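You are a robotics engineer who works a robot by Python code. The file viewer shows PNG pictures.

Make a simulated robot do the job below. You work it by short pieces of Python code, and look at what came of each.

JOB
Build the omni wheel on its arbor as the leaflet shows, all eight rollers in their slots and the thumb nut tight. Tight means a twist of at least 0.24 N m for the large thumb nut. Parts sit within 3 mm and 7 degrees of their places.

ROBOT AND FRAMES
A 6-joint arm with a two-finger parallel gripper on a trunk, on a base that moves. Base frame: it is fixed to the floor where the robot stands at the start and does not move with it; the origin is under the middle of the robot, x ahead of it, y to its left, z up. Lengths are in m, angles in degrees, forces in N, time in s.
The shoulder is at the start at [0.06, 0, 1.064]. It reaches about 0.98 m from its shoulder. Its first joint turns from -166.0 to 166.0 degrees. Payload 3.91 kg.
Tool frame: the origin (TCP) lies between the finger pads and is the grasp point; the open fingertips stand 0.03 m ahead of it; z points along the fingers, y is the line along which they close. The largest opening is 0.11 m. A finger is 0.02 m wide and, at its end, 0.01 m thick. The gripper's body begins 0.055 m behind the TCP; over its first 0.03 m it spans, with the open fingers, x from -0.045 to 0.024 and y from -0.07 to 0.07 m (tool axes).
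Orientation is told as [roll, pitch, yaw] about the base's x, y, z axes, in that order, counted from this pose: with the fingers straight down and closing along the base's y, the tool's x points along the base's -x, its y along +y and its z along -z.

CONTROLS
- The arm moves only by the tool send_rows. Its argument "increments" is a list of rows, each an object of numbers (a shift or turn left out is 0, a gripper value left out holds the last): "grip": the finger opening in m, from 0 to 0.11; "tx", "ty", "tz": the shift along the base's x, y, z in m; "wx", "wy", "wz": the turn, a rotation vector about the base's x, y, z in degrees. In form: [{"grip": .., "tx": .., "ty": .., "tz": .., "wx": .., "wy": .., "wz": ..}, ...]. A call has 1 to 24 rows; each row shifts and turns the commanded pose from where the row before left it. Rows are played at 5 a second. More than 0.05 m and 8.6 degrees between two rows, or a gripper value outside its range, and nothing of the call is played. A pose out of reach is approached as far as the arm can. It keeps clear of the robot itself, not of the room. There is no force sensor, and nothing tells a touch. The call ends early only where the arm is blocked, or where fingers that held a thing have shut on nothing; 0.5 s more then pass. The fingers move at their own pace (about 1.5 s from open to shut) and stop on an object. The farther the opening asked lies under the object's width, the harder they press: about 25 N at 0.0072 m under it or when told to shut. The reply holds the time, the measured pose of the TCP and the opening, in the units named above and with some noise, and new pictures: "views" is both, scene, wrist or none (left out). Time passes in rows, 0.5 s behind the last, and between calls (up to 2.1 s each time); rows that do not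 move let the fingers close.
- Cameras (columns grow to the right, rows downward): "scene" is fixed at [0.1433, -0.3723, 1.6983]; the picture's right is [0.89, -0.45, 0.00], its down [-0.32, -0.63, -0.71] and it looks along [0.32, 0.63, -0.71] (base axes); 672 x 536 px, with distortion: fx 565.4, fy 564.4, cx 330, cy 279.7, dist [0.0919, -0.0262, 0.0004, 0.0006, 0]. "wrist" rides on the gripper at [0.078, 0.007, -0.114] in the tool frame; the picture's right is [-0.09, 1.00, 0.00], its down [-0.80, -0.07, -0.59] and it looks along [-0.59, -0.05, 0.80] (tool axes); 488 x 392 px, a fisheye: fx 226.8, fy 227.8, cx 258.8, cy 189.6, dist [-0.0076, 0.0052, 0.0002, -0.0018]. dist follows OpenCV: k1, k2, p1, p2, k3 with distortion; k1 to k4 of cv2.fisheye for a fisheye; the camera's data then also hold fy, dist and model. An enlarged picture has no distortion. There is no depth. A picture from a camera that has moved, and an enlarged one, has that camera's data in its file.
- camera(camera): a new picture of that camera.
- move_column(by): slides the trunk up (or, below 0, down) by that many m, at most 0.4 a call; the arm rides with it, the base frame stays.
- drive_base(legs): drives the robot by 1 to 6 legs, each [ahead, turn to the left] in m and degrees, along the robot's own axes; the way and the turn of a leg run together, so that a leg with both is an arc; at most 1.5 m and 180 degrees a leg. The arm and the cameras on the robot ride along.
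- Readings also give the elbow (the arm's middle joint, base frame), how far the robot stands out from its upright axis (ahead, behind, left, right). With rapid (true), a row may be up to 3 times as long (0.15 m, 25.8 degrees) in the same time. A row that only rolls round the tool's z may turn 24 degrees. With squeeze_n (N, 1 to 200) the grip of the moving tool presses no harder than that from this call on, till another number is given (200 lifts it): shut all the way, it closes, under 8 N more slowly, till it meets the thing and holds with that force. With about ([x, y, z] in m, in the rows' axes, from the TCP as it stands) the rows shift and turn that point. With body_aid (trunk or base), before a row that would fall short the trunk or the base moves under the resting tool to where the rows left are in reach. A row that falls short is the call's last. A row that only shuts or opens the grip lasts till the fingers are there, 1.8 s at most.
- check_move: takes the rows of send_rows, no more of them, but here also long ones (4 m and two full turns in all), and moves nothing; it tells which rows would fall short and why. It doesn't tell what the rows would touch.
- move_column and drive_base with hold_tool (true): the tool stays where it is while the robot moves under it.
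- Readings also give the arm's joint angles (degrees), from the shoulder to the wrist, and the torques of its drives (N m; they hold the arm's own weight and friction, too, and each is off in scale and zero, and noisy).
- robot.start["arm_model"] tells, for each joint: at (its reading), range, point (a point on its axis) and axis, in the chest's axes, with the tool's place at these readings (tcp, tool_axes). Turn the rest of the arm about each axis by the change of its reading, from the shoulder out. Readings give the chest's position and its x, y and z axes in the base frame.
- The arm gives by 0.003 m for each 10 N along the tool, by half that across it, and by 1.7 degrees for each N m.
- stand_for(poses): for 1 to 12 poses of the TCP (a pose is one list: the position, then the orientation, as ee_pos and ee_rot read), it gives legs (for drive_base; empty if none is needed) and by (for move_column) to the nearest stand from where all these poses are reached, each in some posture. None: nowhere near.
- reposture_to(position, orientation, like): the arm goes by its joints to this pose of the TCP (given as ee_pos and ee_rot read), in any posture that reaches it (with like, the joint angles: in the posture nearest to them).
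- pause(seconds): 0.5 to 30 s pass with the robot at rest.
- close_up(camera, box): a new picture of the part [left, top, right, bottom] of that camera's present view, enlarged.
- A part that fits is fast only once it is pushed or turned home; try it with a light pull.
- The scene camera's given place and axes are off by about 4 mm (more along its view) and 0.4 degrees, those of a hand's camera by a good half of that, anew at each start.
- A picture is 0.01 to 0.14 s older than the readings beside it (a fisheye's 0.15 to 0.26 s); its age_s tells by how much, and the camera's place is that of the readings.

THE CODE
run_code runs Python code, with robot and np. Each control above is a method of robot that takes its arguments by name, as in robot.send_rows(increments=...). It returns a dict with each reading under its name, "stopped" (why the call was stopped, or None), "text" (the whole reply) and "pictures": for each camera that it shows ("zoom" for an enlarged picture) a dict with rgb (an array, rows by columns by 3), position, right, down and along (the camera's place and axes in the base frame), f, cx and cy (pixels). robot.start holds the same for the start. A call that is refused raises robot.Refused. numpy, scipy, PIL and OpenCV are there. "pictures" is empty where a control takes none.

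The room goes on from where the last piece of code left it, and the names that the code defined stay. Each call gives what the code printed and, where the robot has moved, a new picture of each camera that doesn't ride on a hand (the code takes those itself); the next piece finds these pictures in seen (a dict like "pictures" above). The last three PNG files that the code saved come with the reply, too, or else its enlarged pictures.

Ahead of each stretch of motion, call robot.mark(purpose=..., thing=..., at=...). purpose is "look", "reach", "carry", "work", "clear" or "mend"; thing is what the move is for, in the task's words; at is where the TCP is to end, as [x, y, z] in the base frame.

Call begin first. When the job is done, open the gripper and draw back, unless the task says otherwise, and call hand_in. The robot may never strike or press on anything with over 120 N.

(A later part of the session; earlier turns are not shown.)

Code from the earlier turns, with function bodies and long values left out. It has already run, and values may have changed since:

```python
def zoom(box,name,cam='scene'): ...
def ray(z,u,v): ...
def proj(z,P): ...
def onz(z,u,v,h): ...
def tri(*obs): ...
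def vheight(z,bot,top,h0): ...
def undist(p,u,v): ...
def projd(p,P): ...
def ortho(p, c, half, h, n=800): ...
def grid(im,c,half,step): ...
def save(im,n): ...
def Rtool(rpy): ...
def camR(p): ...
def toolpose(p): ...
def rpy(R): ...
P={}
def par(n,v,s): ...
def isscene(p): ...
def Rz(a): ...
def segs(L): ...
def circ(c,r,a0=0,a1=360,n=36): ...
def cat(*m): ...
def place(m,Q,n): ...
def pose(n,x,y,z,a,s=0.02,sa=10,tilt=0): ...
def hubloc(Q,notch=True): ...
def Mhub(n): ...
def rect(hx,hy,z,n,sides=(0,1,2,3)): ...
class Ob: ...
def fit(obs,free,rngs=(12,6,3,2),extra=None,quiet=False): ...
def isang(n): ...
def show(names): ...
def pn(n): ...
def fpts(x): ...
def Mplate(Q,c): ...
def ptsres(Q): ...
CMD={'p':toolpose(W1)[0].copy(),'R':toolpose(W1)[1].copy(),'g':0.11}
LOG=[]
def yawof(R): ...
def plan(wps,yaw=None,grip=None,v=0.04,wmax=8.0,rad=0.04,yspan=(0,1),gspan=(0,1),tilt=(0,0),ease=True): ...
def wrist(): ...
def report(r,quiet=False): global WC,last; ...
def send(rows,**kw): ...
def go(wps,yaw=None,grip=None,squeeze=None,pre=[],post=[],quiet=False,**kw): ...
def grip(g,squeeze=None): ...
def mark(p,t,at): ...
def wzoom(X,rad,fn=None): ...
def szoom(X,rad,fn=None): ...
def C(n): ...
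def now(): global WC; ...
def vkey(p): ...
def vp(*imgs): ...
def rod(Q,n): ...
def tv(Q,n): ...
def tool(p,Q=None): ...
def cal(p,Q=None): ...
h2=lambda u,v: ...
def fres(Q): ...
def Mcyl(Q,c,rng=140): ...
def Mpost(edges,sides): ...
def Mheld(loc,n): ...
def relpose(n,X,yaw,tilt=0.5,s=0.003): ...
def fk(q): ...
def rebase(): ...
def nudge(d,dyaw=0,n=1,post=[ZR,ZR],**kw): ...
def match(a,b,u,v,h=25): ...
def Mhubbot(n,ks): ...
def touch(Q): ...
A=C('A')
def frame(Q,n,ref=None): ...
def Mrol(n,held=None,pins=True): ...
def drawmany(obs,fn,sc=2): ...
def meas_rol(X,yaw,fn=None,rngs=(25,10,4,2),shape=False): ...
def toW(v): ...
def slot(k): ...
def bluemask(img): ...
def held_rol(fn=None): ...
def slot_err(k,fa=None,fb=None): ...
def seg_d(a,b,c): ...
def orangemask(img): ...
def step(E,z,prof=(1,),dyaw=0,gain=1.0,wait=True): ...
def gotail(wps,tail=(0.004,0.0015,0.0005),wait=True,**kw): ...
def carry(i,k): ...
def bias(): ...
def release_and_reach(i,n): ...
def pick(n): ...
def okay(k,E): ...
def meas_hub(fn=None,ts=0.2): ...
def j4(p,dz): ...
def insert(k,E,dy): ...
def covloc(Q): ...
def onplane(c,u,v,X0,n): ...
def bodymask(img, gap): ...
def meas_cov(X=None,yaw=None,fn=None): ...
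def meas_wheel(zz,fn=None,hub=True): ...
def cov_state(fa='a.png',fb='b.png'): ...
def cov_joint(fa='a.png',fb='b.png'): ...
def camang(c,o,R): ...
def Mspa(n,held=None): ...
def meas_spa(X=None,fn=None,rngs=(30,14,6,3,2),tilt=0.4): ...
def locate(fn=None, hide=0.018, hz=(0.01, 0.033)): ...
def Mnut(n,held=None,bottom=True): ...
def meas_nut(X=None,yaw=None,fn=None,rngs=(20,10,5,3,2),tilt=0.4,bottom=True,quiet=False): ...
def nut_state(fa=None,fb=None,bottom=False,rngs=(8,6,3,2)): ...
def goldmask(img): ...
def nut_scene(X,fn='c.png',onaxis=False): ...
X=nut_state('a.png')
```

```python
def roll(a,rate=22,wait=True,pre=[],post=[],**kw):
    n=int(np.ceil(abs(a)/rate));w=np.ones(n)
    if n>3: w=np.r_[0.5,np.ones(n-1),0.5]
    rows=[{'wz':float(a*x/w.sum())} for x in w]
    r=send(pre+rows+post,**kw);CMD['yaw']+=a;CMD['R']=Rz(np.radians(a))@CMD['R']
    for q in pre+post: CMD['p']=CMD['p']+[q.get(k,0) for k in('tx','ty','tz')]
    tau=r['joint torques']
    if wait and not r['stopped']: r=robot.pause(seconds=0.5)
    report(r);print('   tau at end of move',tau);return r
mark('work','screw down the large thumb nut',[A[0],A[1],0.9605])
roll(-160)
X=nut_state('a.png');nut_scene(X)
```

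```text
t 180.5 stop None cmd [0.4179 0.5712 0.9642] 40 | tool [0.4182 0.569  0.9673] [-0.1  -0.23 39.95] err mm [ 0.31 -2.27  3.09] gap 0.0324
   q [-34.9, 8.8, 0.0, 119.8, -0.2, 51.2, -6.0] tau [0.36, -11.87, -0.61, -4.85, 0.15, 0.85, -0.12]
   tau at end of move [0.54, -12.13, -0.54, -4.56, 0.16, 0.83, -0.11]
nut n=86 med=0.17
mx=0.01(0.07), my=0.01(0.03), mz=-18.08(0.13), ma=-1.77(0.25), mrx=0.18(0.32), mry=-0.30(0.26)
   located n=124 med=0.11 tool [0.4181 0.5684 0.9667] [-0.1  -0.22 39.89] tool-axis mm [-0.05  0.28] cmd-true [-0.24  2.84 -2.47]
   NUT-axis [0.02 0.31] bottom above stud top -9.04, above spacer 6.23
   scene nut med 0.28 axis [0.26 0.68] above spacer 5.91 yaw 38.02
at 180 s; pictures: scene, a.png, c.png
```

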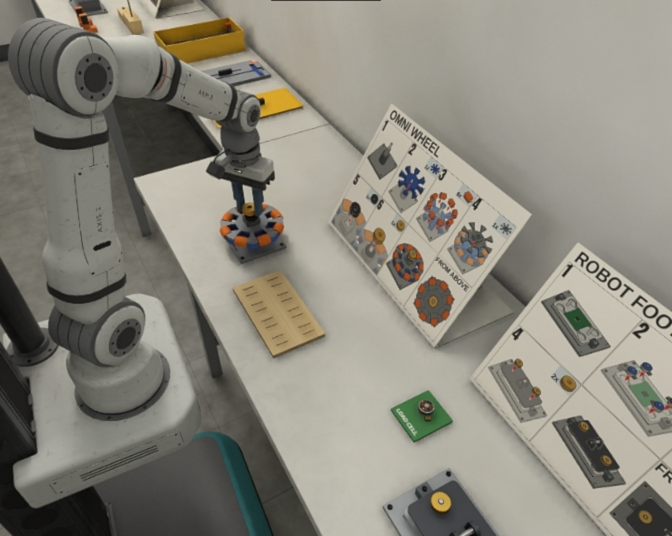

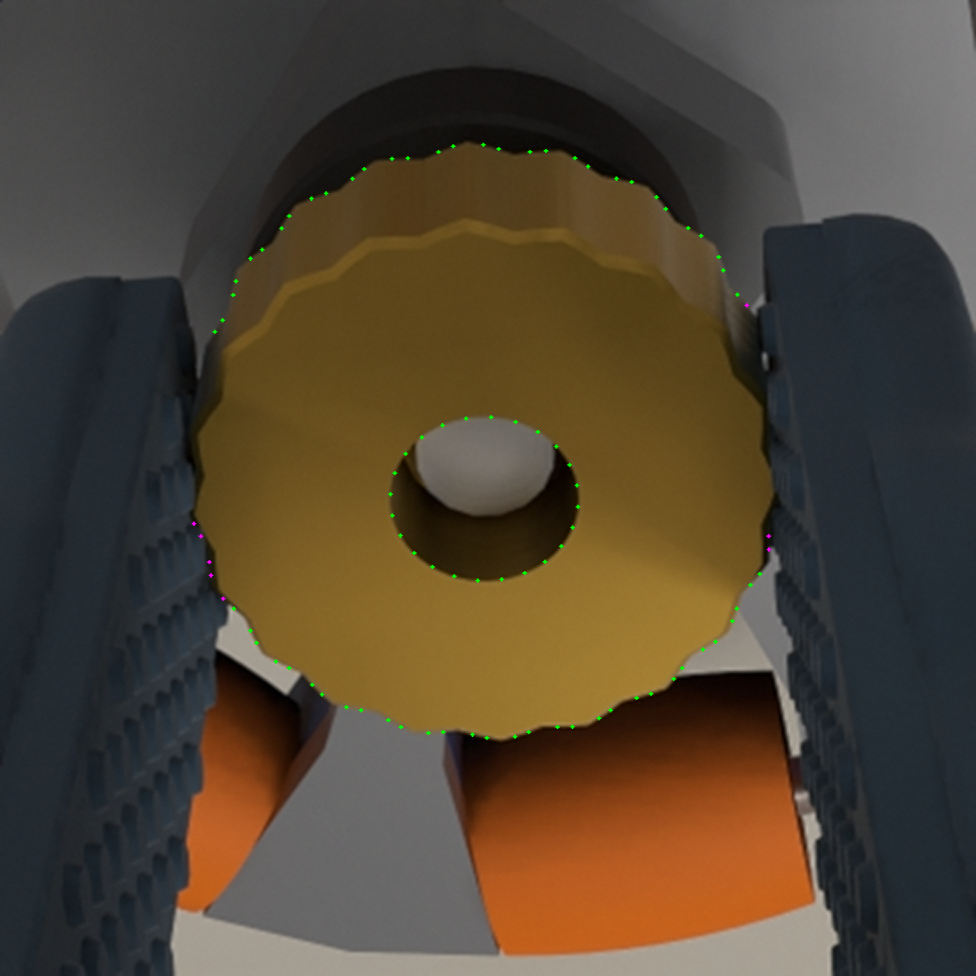

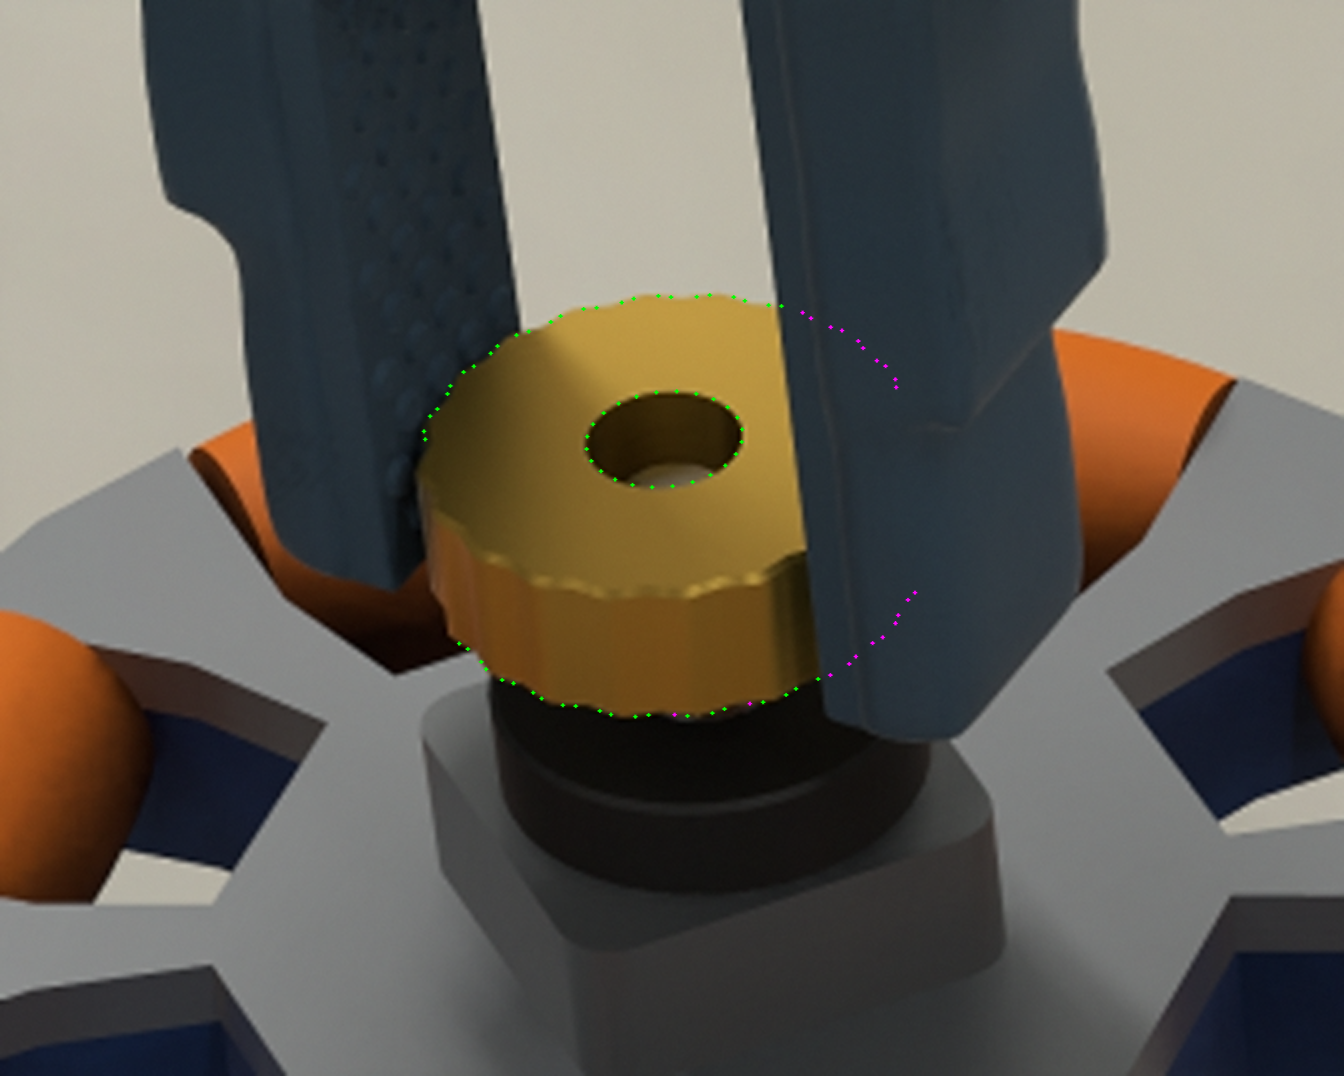

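```python
roll(-174,wait=False)
X=nut_state()
def regrip():
    r=roll(334,rate=23.5,pre=[{'grip':0.046}],wait=False)
    return r
regrip()
t,R=tool(WC)
P['ma']=np.radians((np.degrees(P['ma'])-334+9)%18-9)
X=nut_state('a.png',rngs=(16,10,5,3,2));nut_scene(X)
```

```text
t 182.6 stop None cmd [0.4179 0.5712 0.9642] -134 | tool [0.4174 0.5692 0.9674] [  -0.12   -0.03 -133.82] err mm [-0.44 -2.02  3.12] gap 0.0324
   q [-34.7, 9.0, 0.0, 119.6, 0.1, 51.4, 167.5] tau [1.57, -12.41, -0.6, -6.36, -0.29, 0.6, -0.06]
   tau at end of move [1.57, -12.41, -0.6, -6.36, -0.29, 0.6, -0.06]
nut n=85 med=0.17
mx=-0.02(0.07), my=0.04(0.03), mz=-17.99(0.14), ma=-1.76(0.26), mrx=-0.02(0.33), mry=-0.26(0.26)
   located n=62 med=0.53 tool [0.4183 0.5683 0.9657] [  -0.11   -0.04 -133.74] tool-axis mm [0.1  0.16] cmd-true [-0.39  2.96 -1.49]
   NUT-axis [0.11 0.16] bottom above stud top -9.94, above spacer 5.33
t 186.9 stop None cmd [0.4179 0.5712 0.9642] 200 | tool [0.4164 0.5694 0.9652] [   0.13   -0.21 -159.62] err mm [-1.42 -1.81  0.94] gap 0.0464
   q [-34.9, 9.2, 0.0, 119.7, -0.2, 51.3, -166.4] tau [0.21, -12.63, -0.63, -7.23, -0.09, 0.01, -0.07]
   tau at end of move [0.21, -12.63, -0.63, -7.23, -0.09, 0.01, -0.07]
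nut n=90 med=0.18
mx=-0.39(0.07), my=0.09(0.03), mz=-16.67(0.13), ma=9.36(0.25), mrx=-0.19(0.32), mry=-0.34(0.28)
   located n=65 med=0.69 tool [0.4179 0.5683 0.9642] [   0.15   -0.2  -159.7 ] tool-axis mm [-0.28  0.18] cmd-true [-0.02  2.93  0.06]
   NUT-axis [0.08 0.18] bottom above stud top -10.17, above spacer 5.10
   scene nut med 0.19 axis [0.27 0.71] above spacer 5.15 yaw -153.61
at 187 s; pictures: scene, a.png, c.png
```

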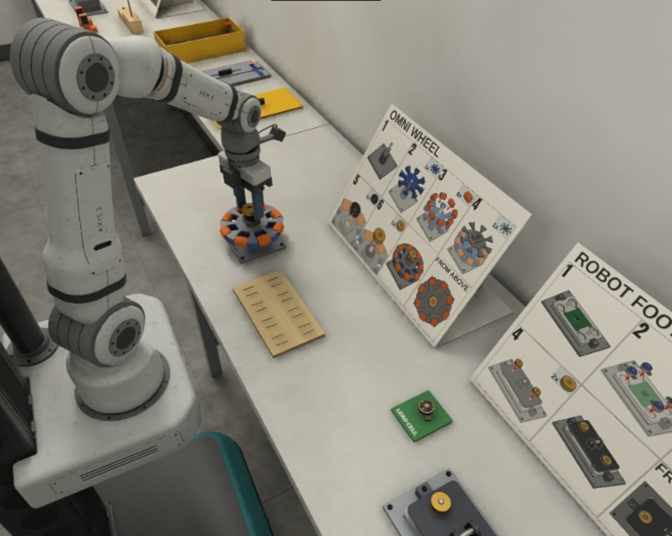

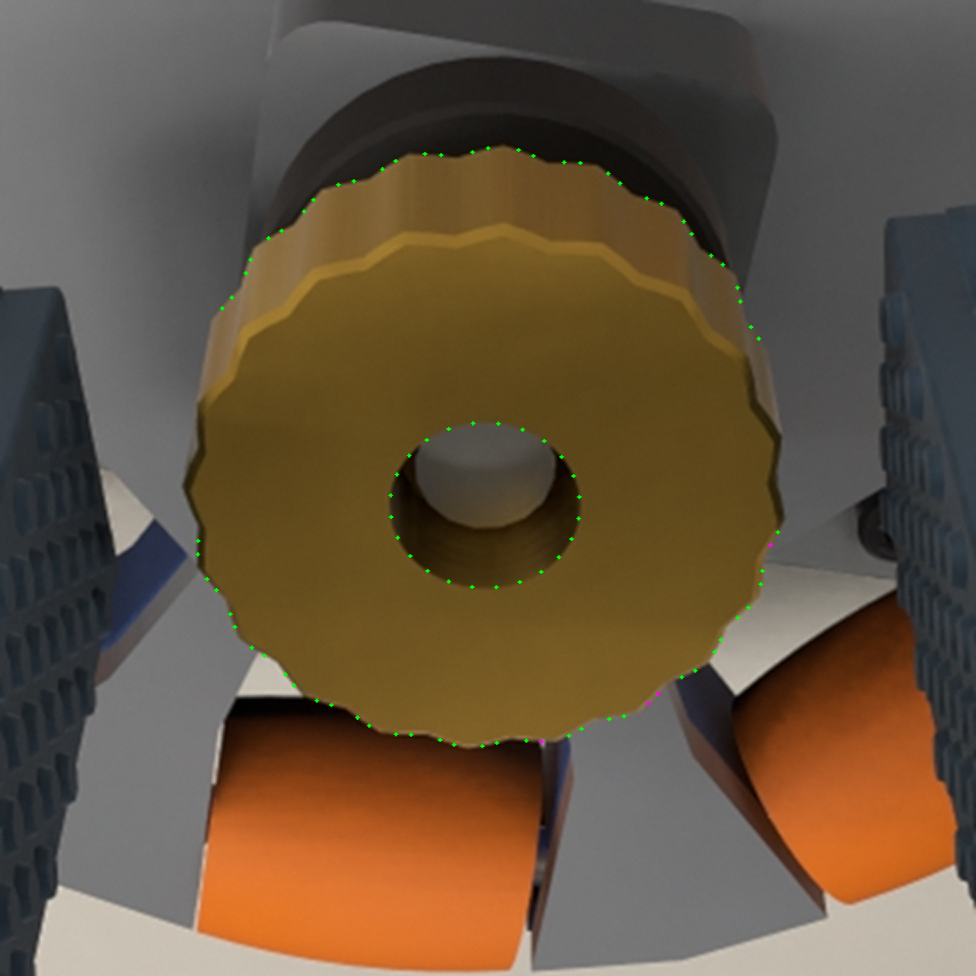

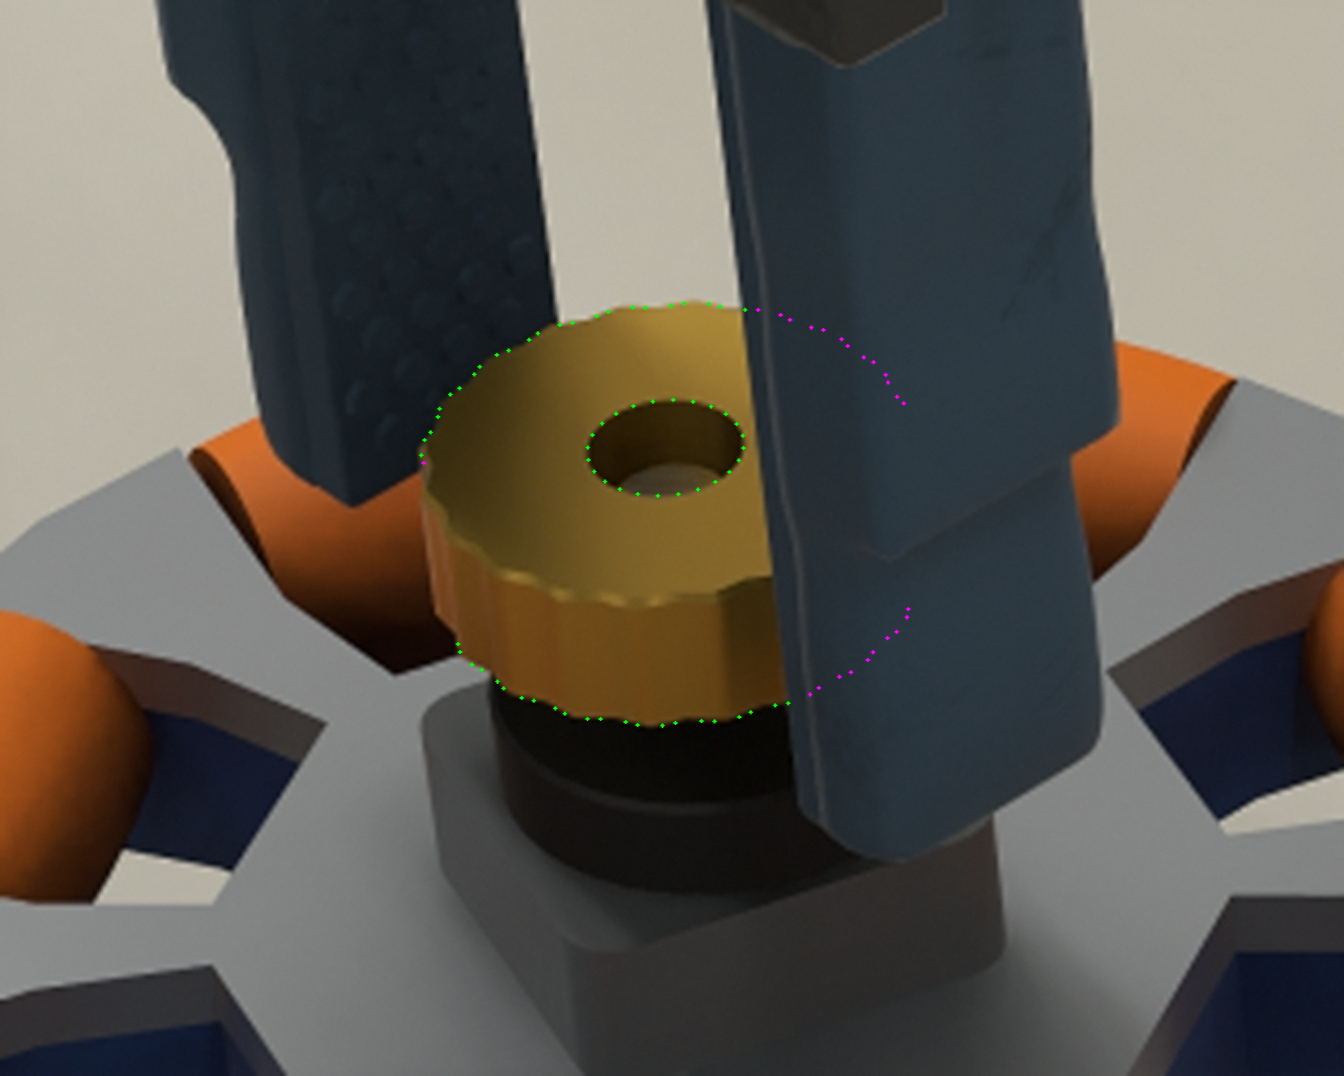

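```python
def screw(a,dz,close=False,rate=22,wait=True):
    n=int(np.ceil(abs(a)/rate));w=np.ones(n)
    if n>3: w=np.r_[0.5,np.ones(n-1),0.5]
    pre=[{'grip':0.0}] if close else []
    rows=[{'wz':float(a*x/w.sum()),'tz':float(dz*x/w.sum())} for x in w]
    try: r=send(pre+rows)
    except robot.Refused as ex:
        print('refused:',str(ex)[:150])
        n=int(np.ceil((abs(a)-16)/rate));s=np.sign(a)
        rows=[{'wz':8.0*s,'tz':dz/2}]+[{'wz':float((a-16*s)/n)}]*n+[{'wz':8.0*s,'tz':dz/2}]
        r=send(pre+rows)
    CMD['yaw']+=a;CMD['R']=Rz(np.radians(a))@CMD['R'];CMD['p']=CMD['p']+[0,0,dz]
    tau=r['joint torques']
    if wait and not r['stopped']: r=robot.pause(seconds=0.5)
    report(r);print('   tau7 at end of move',tau[6]);return r
def nut_h():
    zz=szoom([A[0],A[1],0.94],0.035)
    pose('n2',A[0]+0.0002,A[1]+0.0003,P['n2z'] if 'n2z' in P else P['n1z'],0,s=0.003)
    o=Ob('nS',zz,lambda Q,c:circ(tv(Q,'n2'),Q['Nr'],n=32));return o
def height(guess):
    P['n2z']=0.9424+guess*1e-3;o=nut_h();fit([o],['n2z'],rngs=(6,3,2),quiet=True);o.draw('c.png')
    print('   nut above spacer %.2f mm (med %.2f)'%((P['n2z']-0.9424)*1e3,np.median(np.abs(o.res(P)))));return (P['n2z']-0.9424)*1e3
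h=height(5.4)
r=screw(-334,-0.0008,close=True,wait=False);h=height(h-1.39)
assert not r['stopped'] and r['joint torques'][6]<0.08
regrip()
r=screw(-334,-0.0012,close=True);h=height(h-1.39)
P['ma']=np.radians((np.degrees(P['ma'])-334+9-3)%18-9)
X=nut_state('a.png',rngs=(16,10,5,3,2))
```

```text
nut above spacer 5.42 mm (med 0.18)
t 191.3 stop None cmd [0.4179 0.5712 0.9634] -134 | tool [0.4181 0.5695 0.9643] [   0.12   -0.35 -134.29] err mm [ 0.25 -1.74  0.83] gap 0.0324
   q [-34.9, 9.4, 0.0, 119.6, -0.3, 51.4, 168.4] tau [0.15, -13.12, -0.63, -6.94, 0.65, 0.26, -0.13]
   tau7 at end of move -0.13
   nut above spacer 3.99 mm (med 0.24)
t 195.6 stop None cmd [0.4179 0.5712 0.9634] 200 | tool [0.4175 0.5686 0.9652] [  -0.02   -0.28 -159.76] err mm [-0.39 -2.6   1.74] gap 0.0464
   q [-34.8, 9.2, 0.0, 119.9, 0.1, 51.0, -166.5] tau [0.48, -12.81, -0.6, -7.63, -0.02, 0.08, -0.16]
   tau at end of move [0.48, -12.81, -0.6, -7.63, -0.02, 0.08, -0.16]
t 200.6 stop None cmd [0.4179 0.5712 0.9622] -134 | tool [0.4183 0.5684 0.962 ] [  -0.07   -0.14 -133.89] err mm [ 0.43 -2.79 -0.24] gap 0.0327
   q [-34.8, 9.4, 0.0, 119.9, -0.1, 50.9, 167.9] tau [0.73, -12.89, -0.63, -7.29, -0.04, 0.01, -0.07]
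   tau7 at end of move -0.07
   nut above spacer 2.59 mm (med 0.25)
nut n=86 med=0.18
mx=-0.10(0.08), my=0.01(0.03), mz=-17.17(0.14), ma=0.93(0.29), mrx=-0.12(0.33), mry=0.21(0.30)
   located n=133 med=0.20 tool [0.4183 0.5681 0.9621] [  -0.02   -0.12 -134.08] tool-axis mm [0.11 0.01] cmd-true [-0.41  3.11  0.11]
   NUT-axis [0.16 0.05] bottom above stud top -12.72, above spacer 2.55
at 201 s; pictures: scene, c.png, a.png
```

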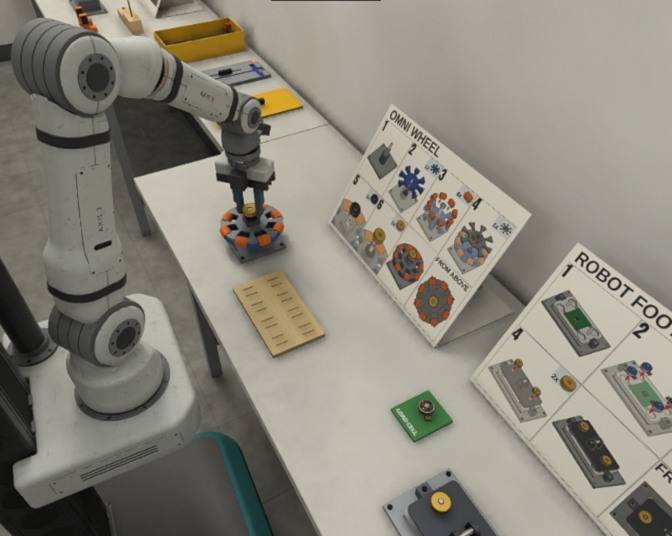

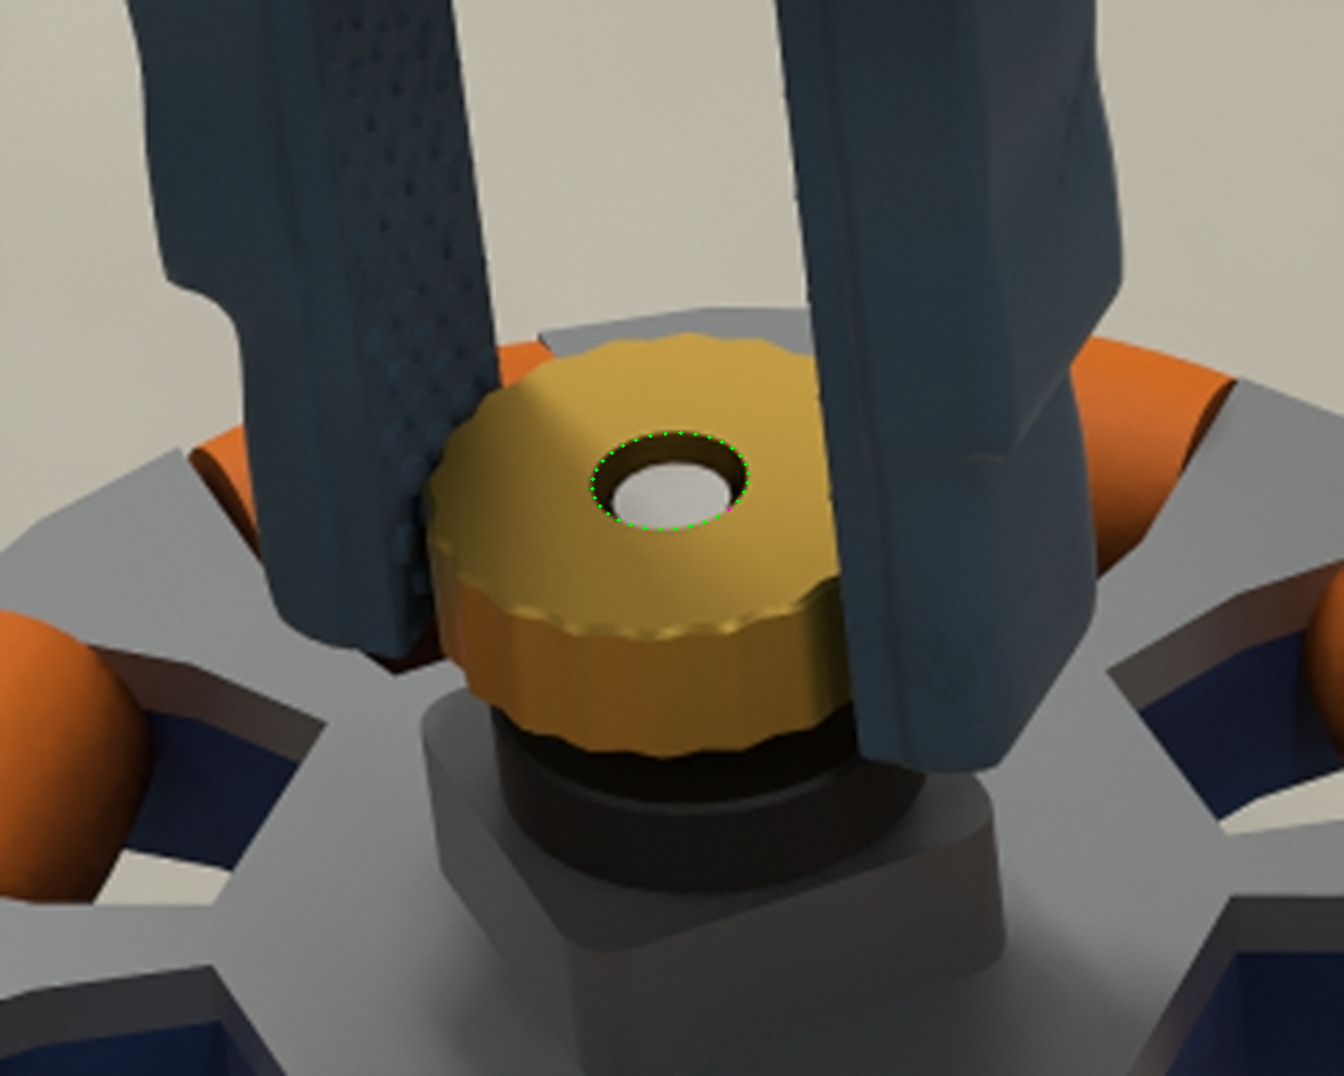

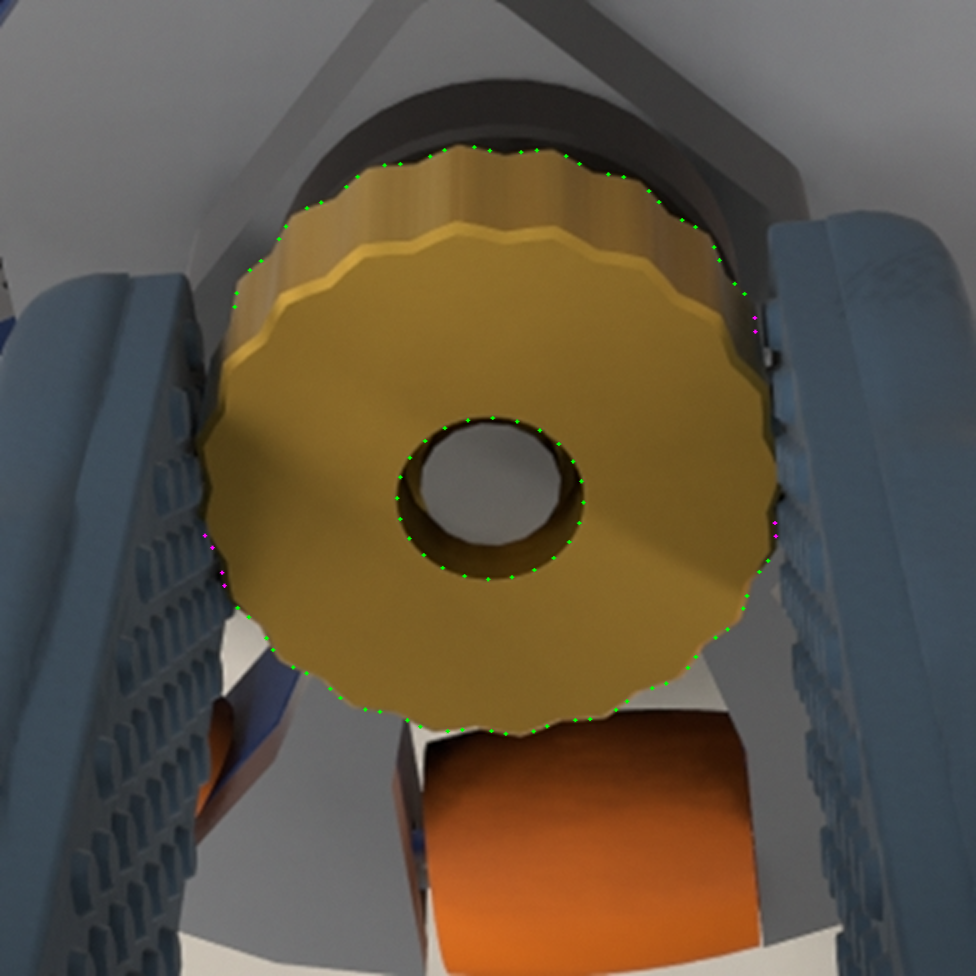

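```python
r=roll(334,rate=23.5,pre=[{'grip':0.046}],wait=False,squeeze_n=14)
r=screw(-334,-0.0012,close=True);h=height(h-1.39)
P['ma']=np.radians((np.degrees(P['ma'])-334+9)%18-9)
X=nut_state('a.png',rngs=(16,10,5,3,2))
```

```text
t 204.6 stop None cmd [0.4179 0.5712 0.9622] 200 | tool [0.4171 0.569  0.9636] [   0.44   -0.14 -159.83] err mm [-0.74 -2.17  1.4 ] gap 0.0457
   q [-35.0, 9.4, 0.0, 119.7, -0.5, 51.1, -165.9] tau [0.88, -12.63, -0.48, -7.69, 0.0, 0.06, -0.05]
   tau at end of move [0.88, -12.63, -0.48, -7.69, 0.0, 0.06, -0.05]
t 210.0 stop None cmd [0.4179 0.5712 0.961 ] -134 | tool [0.4159 0.569  0.9603] [   0.02   -0.33 -134.54] err mm [-2.   -2.19 -0.69] gap 0.0332
   q [-34.8, 9.6, 0.0, 119.9, -0.1, 50.8, 168.3] tau [0.26, -12.95, -0.66, -8.34, 0.21, -0.38, -0.03]
   tau7 at end of move -0.11
   nut above spacer 1.24 mm (med 0.26)
nut n=86 med=0.27
mx=-0.32(0.08), my=0.00(0.03), mz=-17.04(0.15), ma=10.18(0.30), mrx=-0.05(0.34), mry=0.62(0.35)
   located n=131 med=0.13 tool [0.418  0.568  0.9605] [   0.02   -0.3  -134.54] tool-axis mm [-0.14 -0.07] cmd-true [-0.15  3.18  0.56]
   NUT-axis [0.03 0.09] bottom above stud top -14.24, above spacer 1.04
at 210 s; pictures: scene, c.png, a.png
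```

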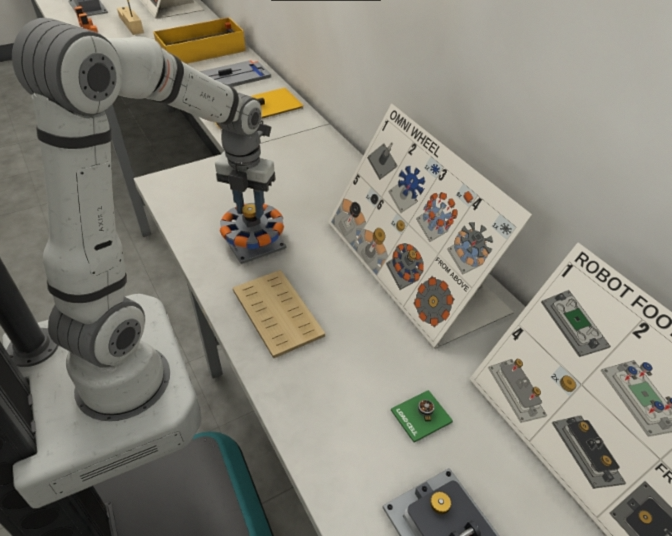

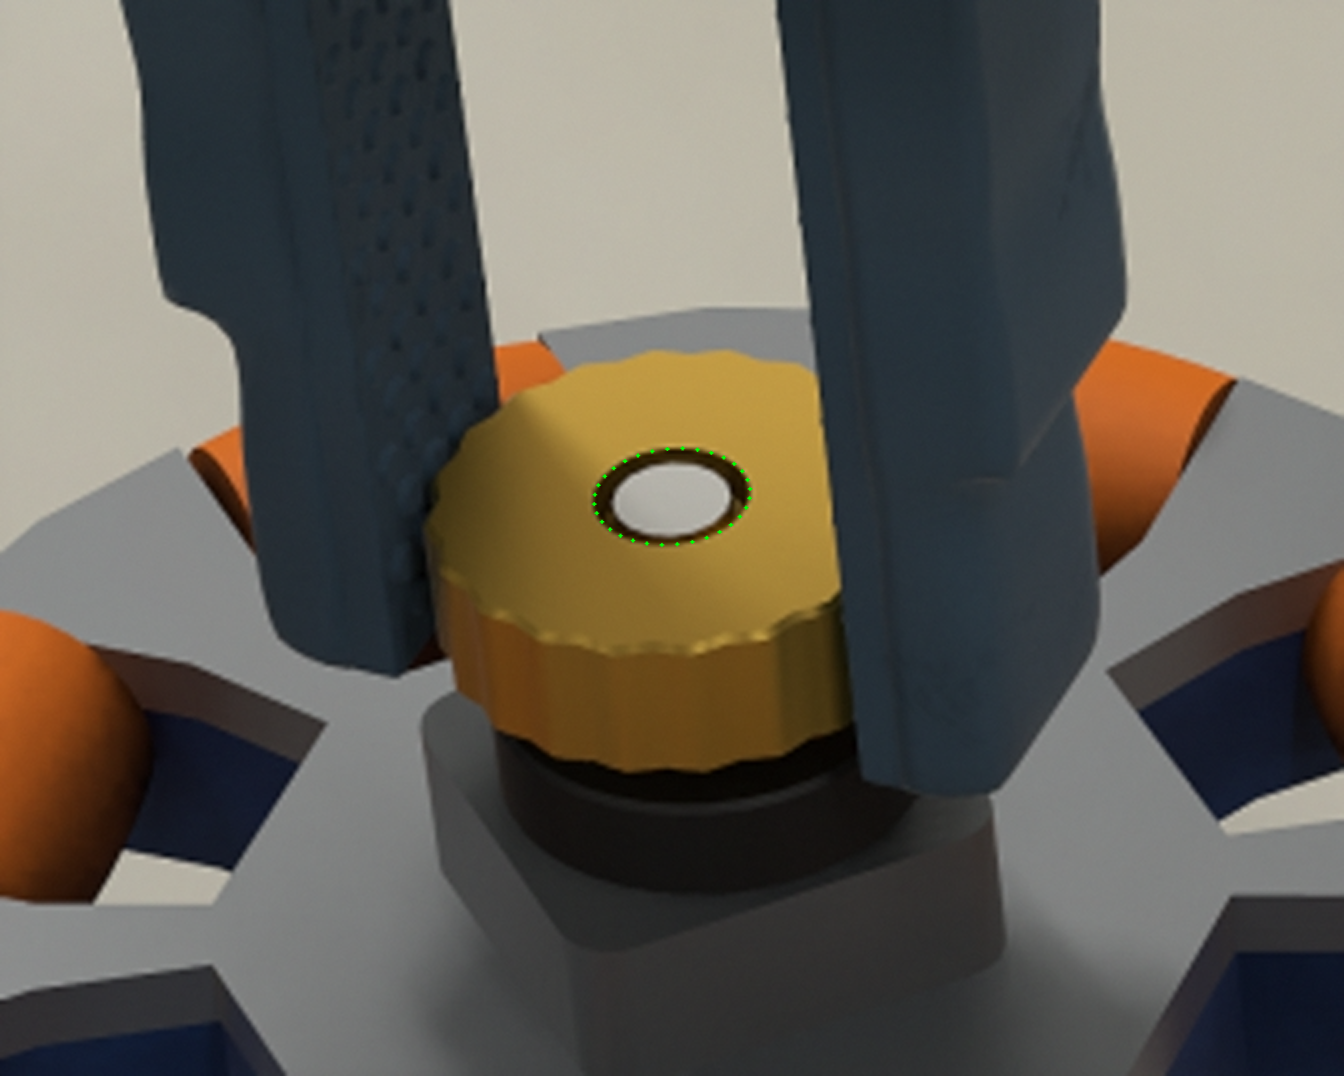

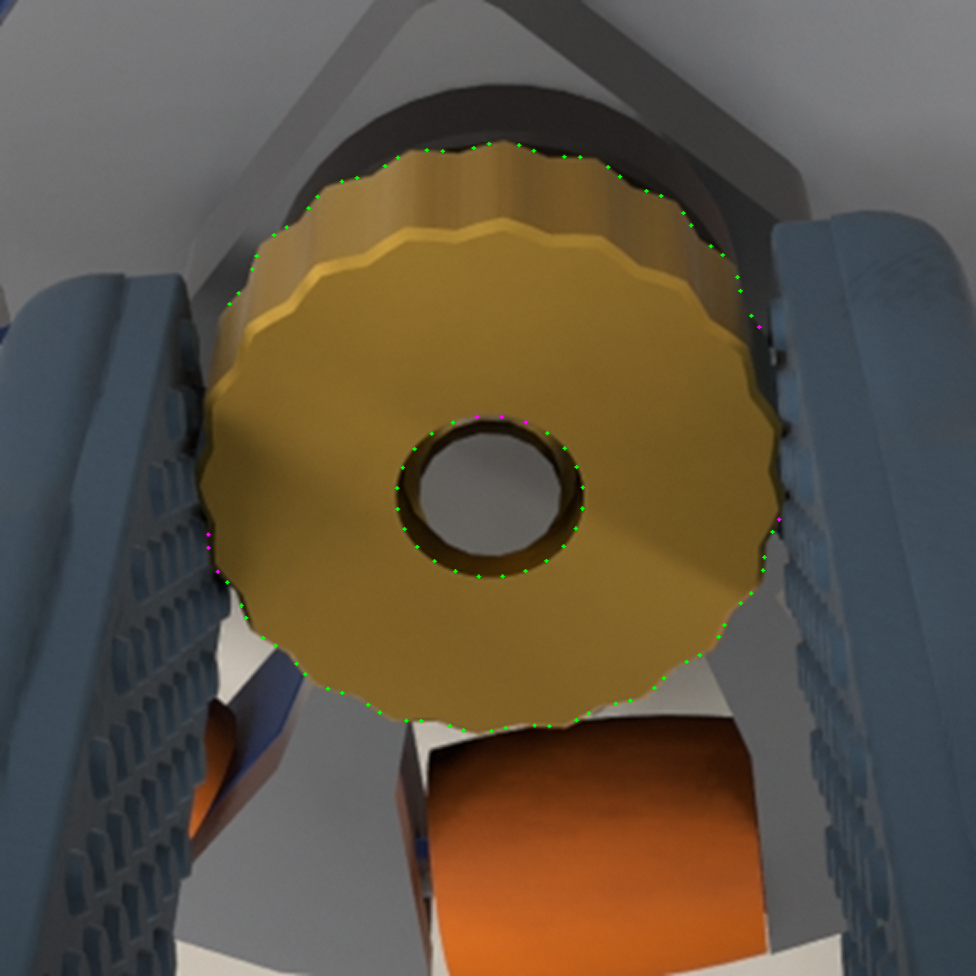

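```python
T0=np.mean([L[7][6] for L in LOG[:-10]]);print('tau7 zero',T0,np.std([L[7][6] for L in LOG[:-10]]))
regrip()
P['ma']=np.radians((np.degrees(P['ma'])-334+9)%18-9)
r=screw(-230,-0.0008,close=True);h=height(h-0.96);meas_nut(rngs=(16,10,5,3,2),bottom=False)
used=230
while abs(r['joint torques'][6]-T0)<0.15 and used<334 and not r['stopped']:
    a=min(35,334-used);r=screw(-a,-a/360*0.0015,rate=12);used+=a;h=height(h-0.1);meas_nut(fn='a.png',rngs=(16,10,5,3,2),bottom=False)
print(used,r['joint torques'][6]-T0)
```

```text
tau7 zero -0.12842105263157894 0.028006231993449496
t 214.1 stop None cmd [0.4179 0.5712 0.961 ] 200 | tool [0.416  0.5687 0.9613] [   0.2    -0.27 -159.86] err mm [-1.87 -2.57  0.31] gap 0.0466
   q [-34.8, 9.3, 0.0, 120.1, -0.1, 50.7, -166.4] tau [0.54, -12.82, -0.47, -7.4, -0.07, 0.14, -0.06]
   tau at end of move [0.54, -12.82, -0.47, -7.4, -0.07, 0.14, -0.06]
t 218.5 stop None cmd [0.4179 0.5712 0.9602] -30 | tool [0.417  0.5691 0.9596] [  0.11  -0.09 -30.22] err mm [-0.83 -2.13 -0.63] gap 0.0334
   q [-34.8, 9.4, 0.0, 120.3, 0.2, 50.2, 63.9] tau [2.04, -14.2, -0.43, -7.16, -0.16, 0.48, -0.05]
   tau7 at end of move 0.09
   nut above spacer 0.16 mm (med 0.30)
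nut n=89 med=0.18
mx=0.50(0.07), my=0.03(0.03), mz=-16.63(0.13), ma=-6.30(0.25), mrx=-0.06(0.25), mry=0.07(0.23)
t 220.1 stop None cmd [0.4179 0.5712 0.9601] -65 | tool [0.418  0.5685 0.9588] [ -0.1   -0.11 -65.14] err mm [ 0.1  -2.72 -1.33] gap 0.0339
   q [-34.8, 9.7, 0.0, 120.1, -0.1, 50.4, 99.0] tau [0.4, -12.69, -0.68, -8.54, 0.32, -0.16, -0.07]
   tau7 at end of move -0.04
   nut above spacer 0.68 mm (med 0.29)
nut n=92 med=0.24
mx=-0.03(0.08), my=-0.07(0.03), mz=-16.56(0.15), ma=-7.74(0.26), mrx=0.27(0.25), mry=0.19(0.22)
t 221.6 stop None cmd [0.4179 0.5712 0.9599] -100 | tool [0.4167 0.5691 0.9599] [ -0.13  -0.09 -99.97] err mm [-1.15 -2.16 -0.01] gap 0.0334
   q [-34.7, 9.6, 0.0, 120.1, 0.0, 50.4, 133.7] tau [1.25, -12.78, -0.33, -6.91, -0.36, 0.24, 0.02]
   tau7 at end of move -0.05
   nut above spacer 0.68 mm (med 0.28)
nut n=89 med=0.16
mx=-0.04(0.07), my=-0.01(0.03), mz=-16.41(0.13), ma=-8.94(0.25), mrx=0.09(0.24), mry=-0.03(0.22)
t 223.0 stop None cmd [0.4179 0.5712 0.9598] -134 | tool [0.4172 0.5698 0.9595] [  -0.03    0.01 -133.97] err mm [-0.67 -1.44 -0.32] gap 0.0332
   q [-34.8, 9.5, 0.0, 120.2, 0.0, 50.2, 167.8] tau [0.8, -13.09, -0.65, -7.27, -0.11, 0.09, -0.27]
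   tau7 at end of move -0.14
   nut above spacer 0.67 mm (med 0.27)
nut n=87 med=0.28
mx=0.02(0.08), my=-0.01(0.03), mz=-16.15(0.15), ma=-12.19(0.29), mrx=-0.04(0.27), mry=0.09(0.24)
334 -0.14157894736842108
at 223 s; pictures: scene, c.png, a.png
```

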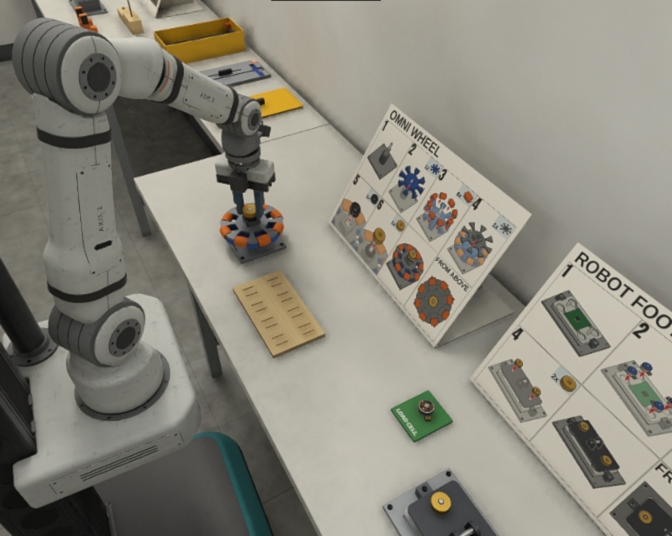

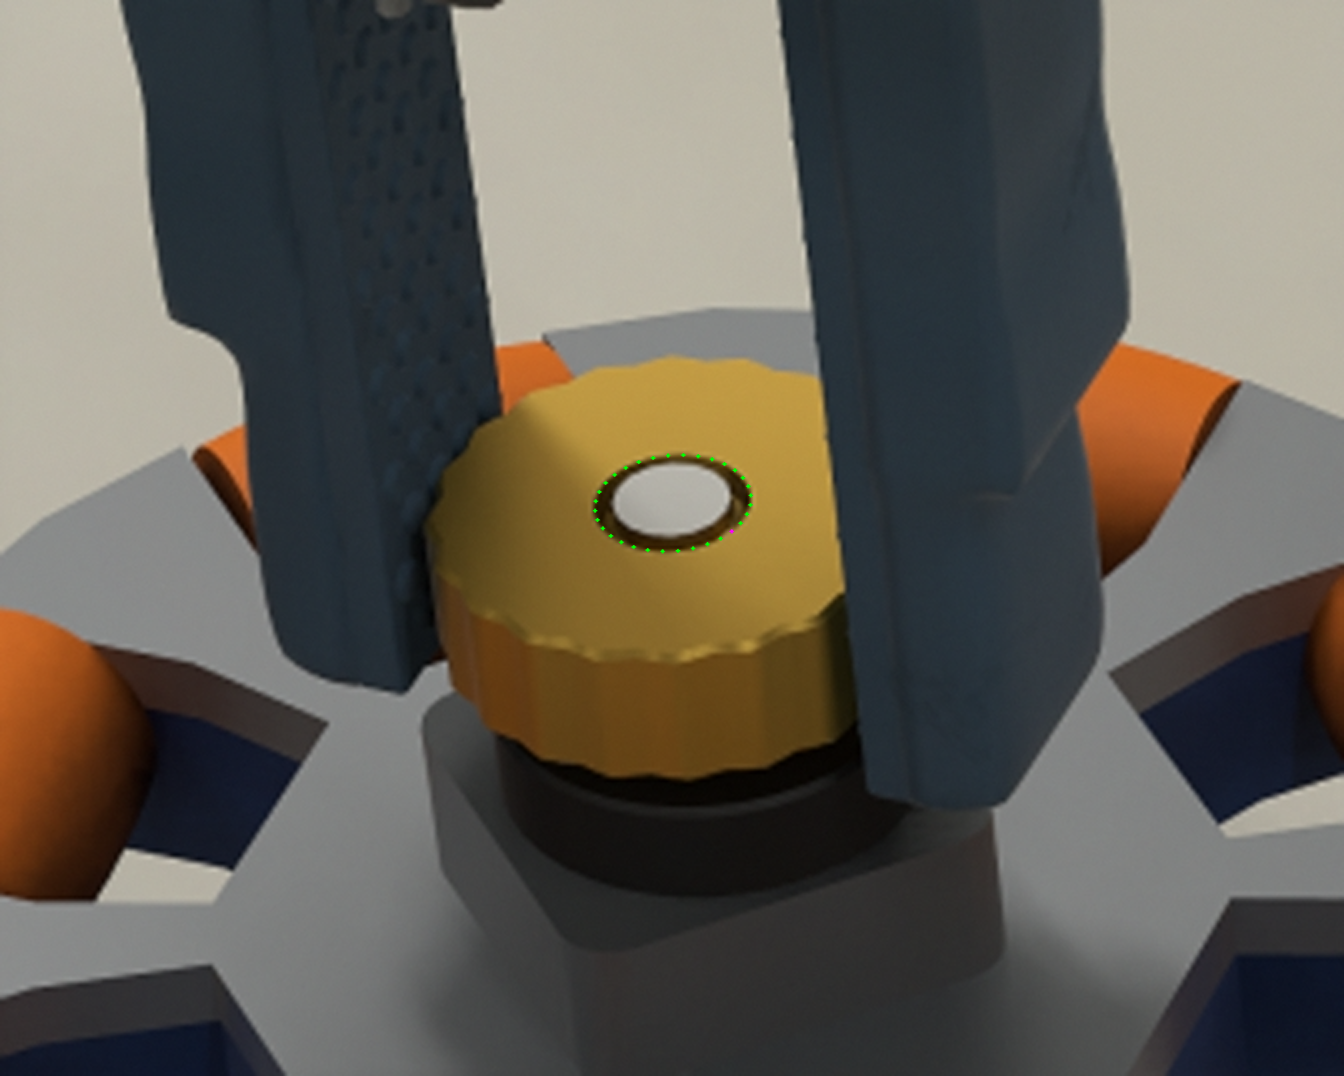

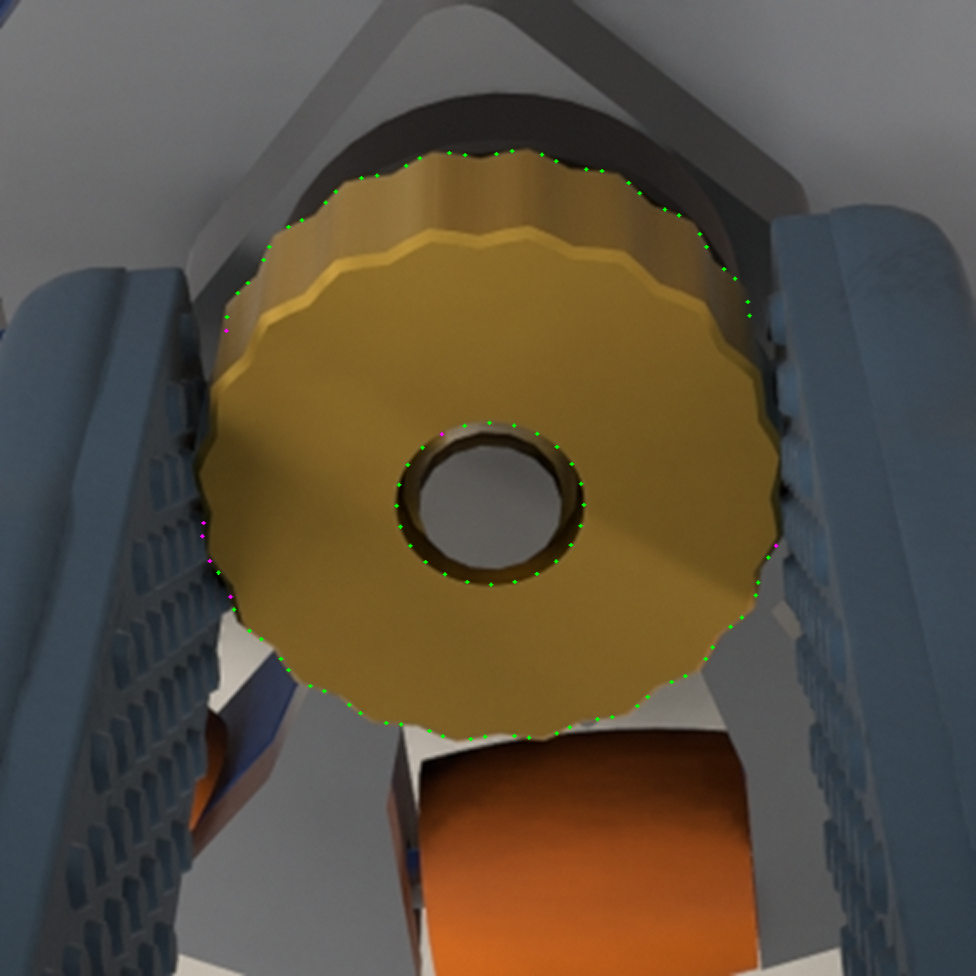

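```python
mark('work','tighten the large thumb nut',[A[0],A[1],0.9605])
def nut_yaw():
    meas_nut(rngs=(16,10,5,3,2),bottom=False,quiet=True);t,R=tool(WC)
    zz=szoom([A[0],A[1],0.94],0.035);pose('n1',A[0]+0.0002,A[1]+0.0003,0.9431,yawof(R)+np.degrees(P['ma']),s=0.0003,sa=5)
    o=Ob('nS',zz,Mnut('n1',None,False),mask=goldmask(zz));fit([o],pn('n1'),rngs=(6,4,3,2),quiet=True)
    print('   nut phase wrist %.1f scene %.1f (med %.2f) z %.2f'%((yawof(R)+np.degrees(P['ma']))%18,np.degrees(P['n1a'])%18,np.median(np.abs(o.res(P))),(P['n1z']-0.9424)*1e3))
nut_yaw()
r=roll(90,rate=23.5,pre=[{'grip':0.046}],post=[{'tz':0.001}],wait=False,squeeze_n=200)
grip(0.0);nut_yaw()
for i in range(2):
    r=screw(-6,0,rate=6,wait=False);P['ma']+=np.radians(3);nut_yaw()
```

```text
nut phase wrist 15.9 scene 15.8 (med 0.29) z 0.69
t 225.1 stop None cmd [0.4179 0.5712 0.9608] -44 | tool [0.4188 0.5689 0.9608] [  0.13  -0.02 -44.  ] err mm [ 0.9  -2.28  0.01] gap 0.0463
   q [-34.8, 9.4, 0.0, 120.1, -0.1, 50.4, 77.9] tau [0.78, -12.6, -0.69, -7.17, -0.03, -0.01, -0.14]
   tau at end of move [0.78, -12.6, -0.69, -7.17, -0.03, -0.01, -0.14]
t 226.6 stop None cmd [0.4179 0.5712 0.9608] -44 | tool [0.4186 0.5688 0.9606] [  0.03   0.01 -43.99] err mm [ 0.72 -2.38 -0.22] gap 0.0329
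   q [-34.8, 9.5, 0.0, 120.1, -0.1, 50.4, 77.9] tau [0.8, -14.0, -0.73, -9.36, -0.06, -0.01, -0.06]
   nut phase wrist 16.0 scene 16.2 (med 0.22) z 0.71
t 227.2 stop None cmd [0.4179 0.5712 0.9608] -50 | tool [0.4171 0.5685 0.9607] [ -0.19  -0.09 -49.59] err mm [-0.8  -2.73 -0.06] gap 0.0326
   q [-34.8, 9.5, 0.0, 119.9, -0.1, 50.7, 83.5] tau [0.0, -15.0, -0.69, -10.45, 0.35, -0.49, 0.16]
   tau7 at end of move 0.16
   nut phase wrist 13.5 scene 15.9 (med 0.26) z 0.71
t 227.8 stop None cmd [0.4179 0.5712 0.9608] -56 | tool [0.4185 0.5686 0.9617] [ -0.17  -0.12 -55.4 ] err mm [ 0.63 -2.58  0.87] gap 0.0324
   q [-34.8, 9.5, 0.0, 119.9, -0.1, 50.8, 89.2] tau [1.18, -15.26, -0.71, -9.69, 0.27, -0.08, 0.32]
   tau7 at end of move 0.32
   nut phase wrist 11.5 scene 12.4 (med 0.25) z 0.70
at 228 s; pictures: scene, 581_zoom.png, 584_zoom.png, 585_zoom.png
```

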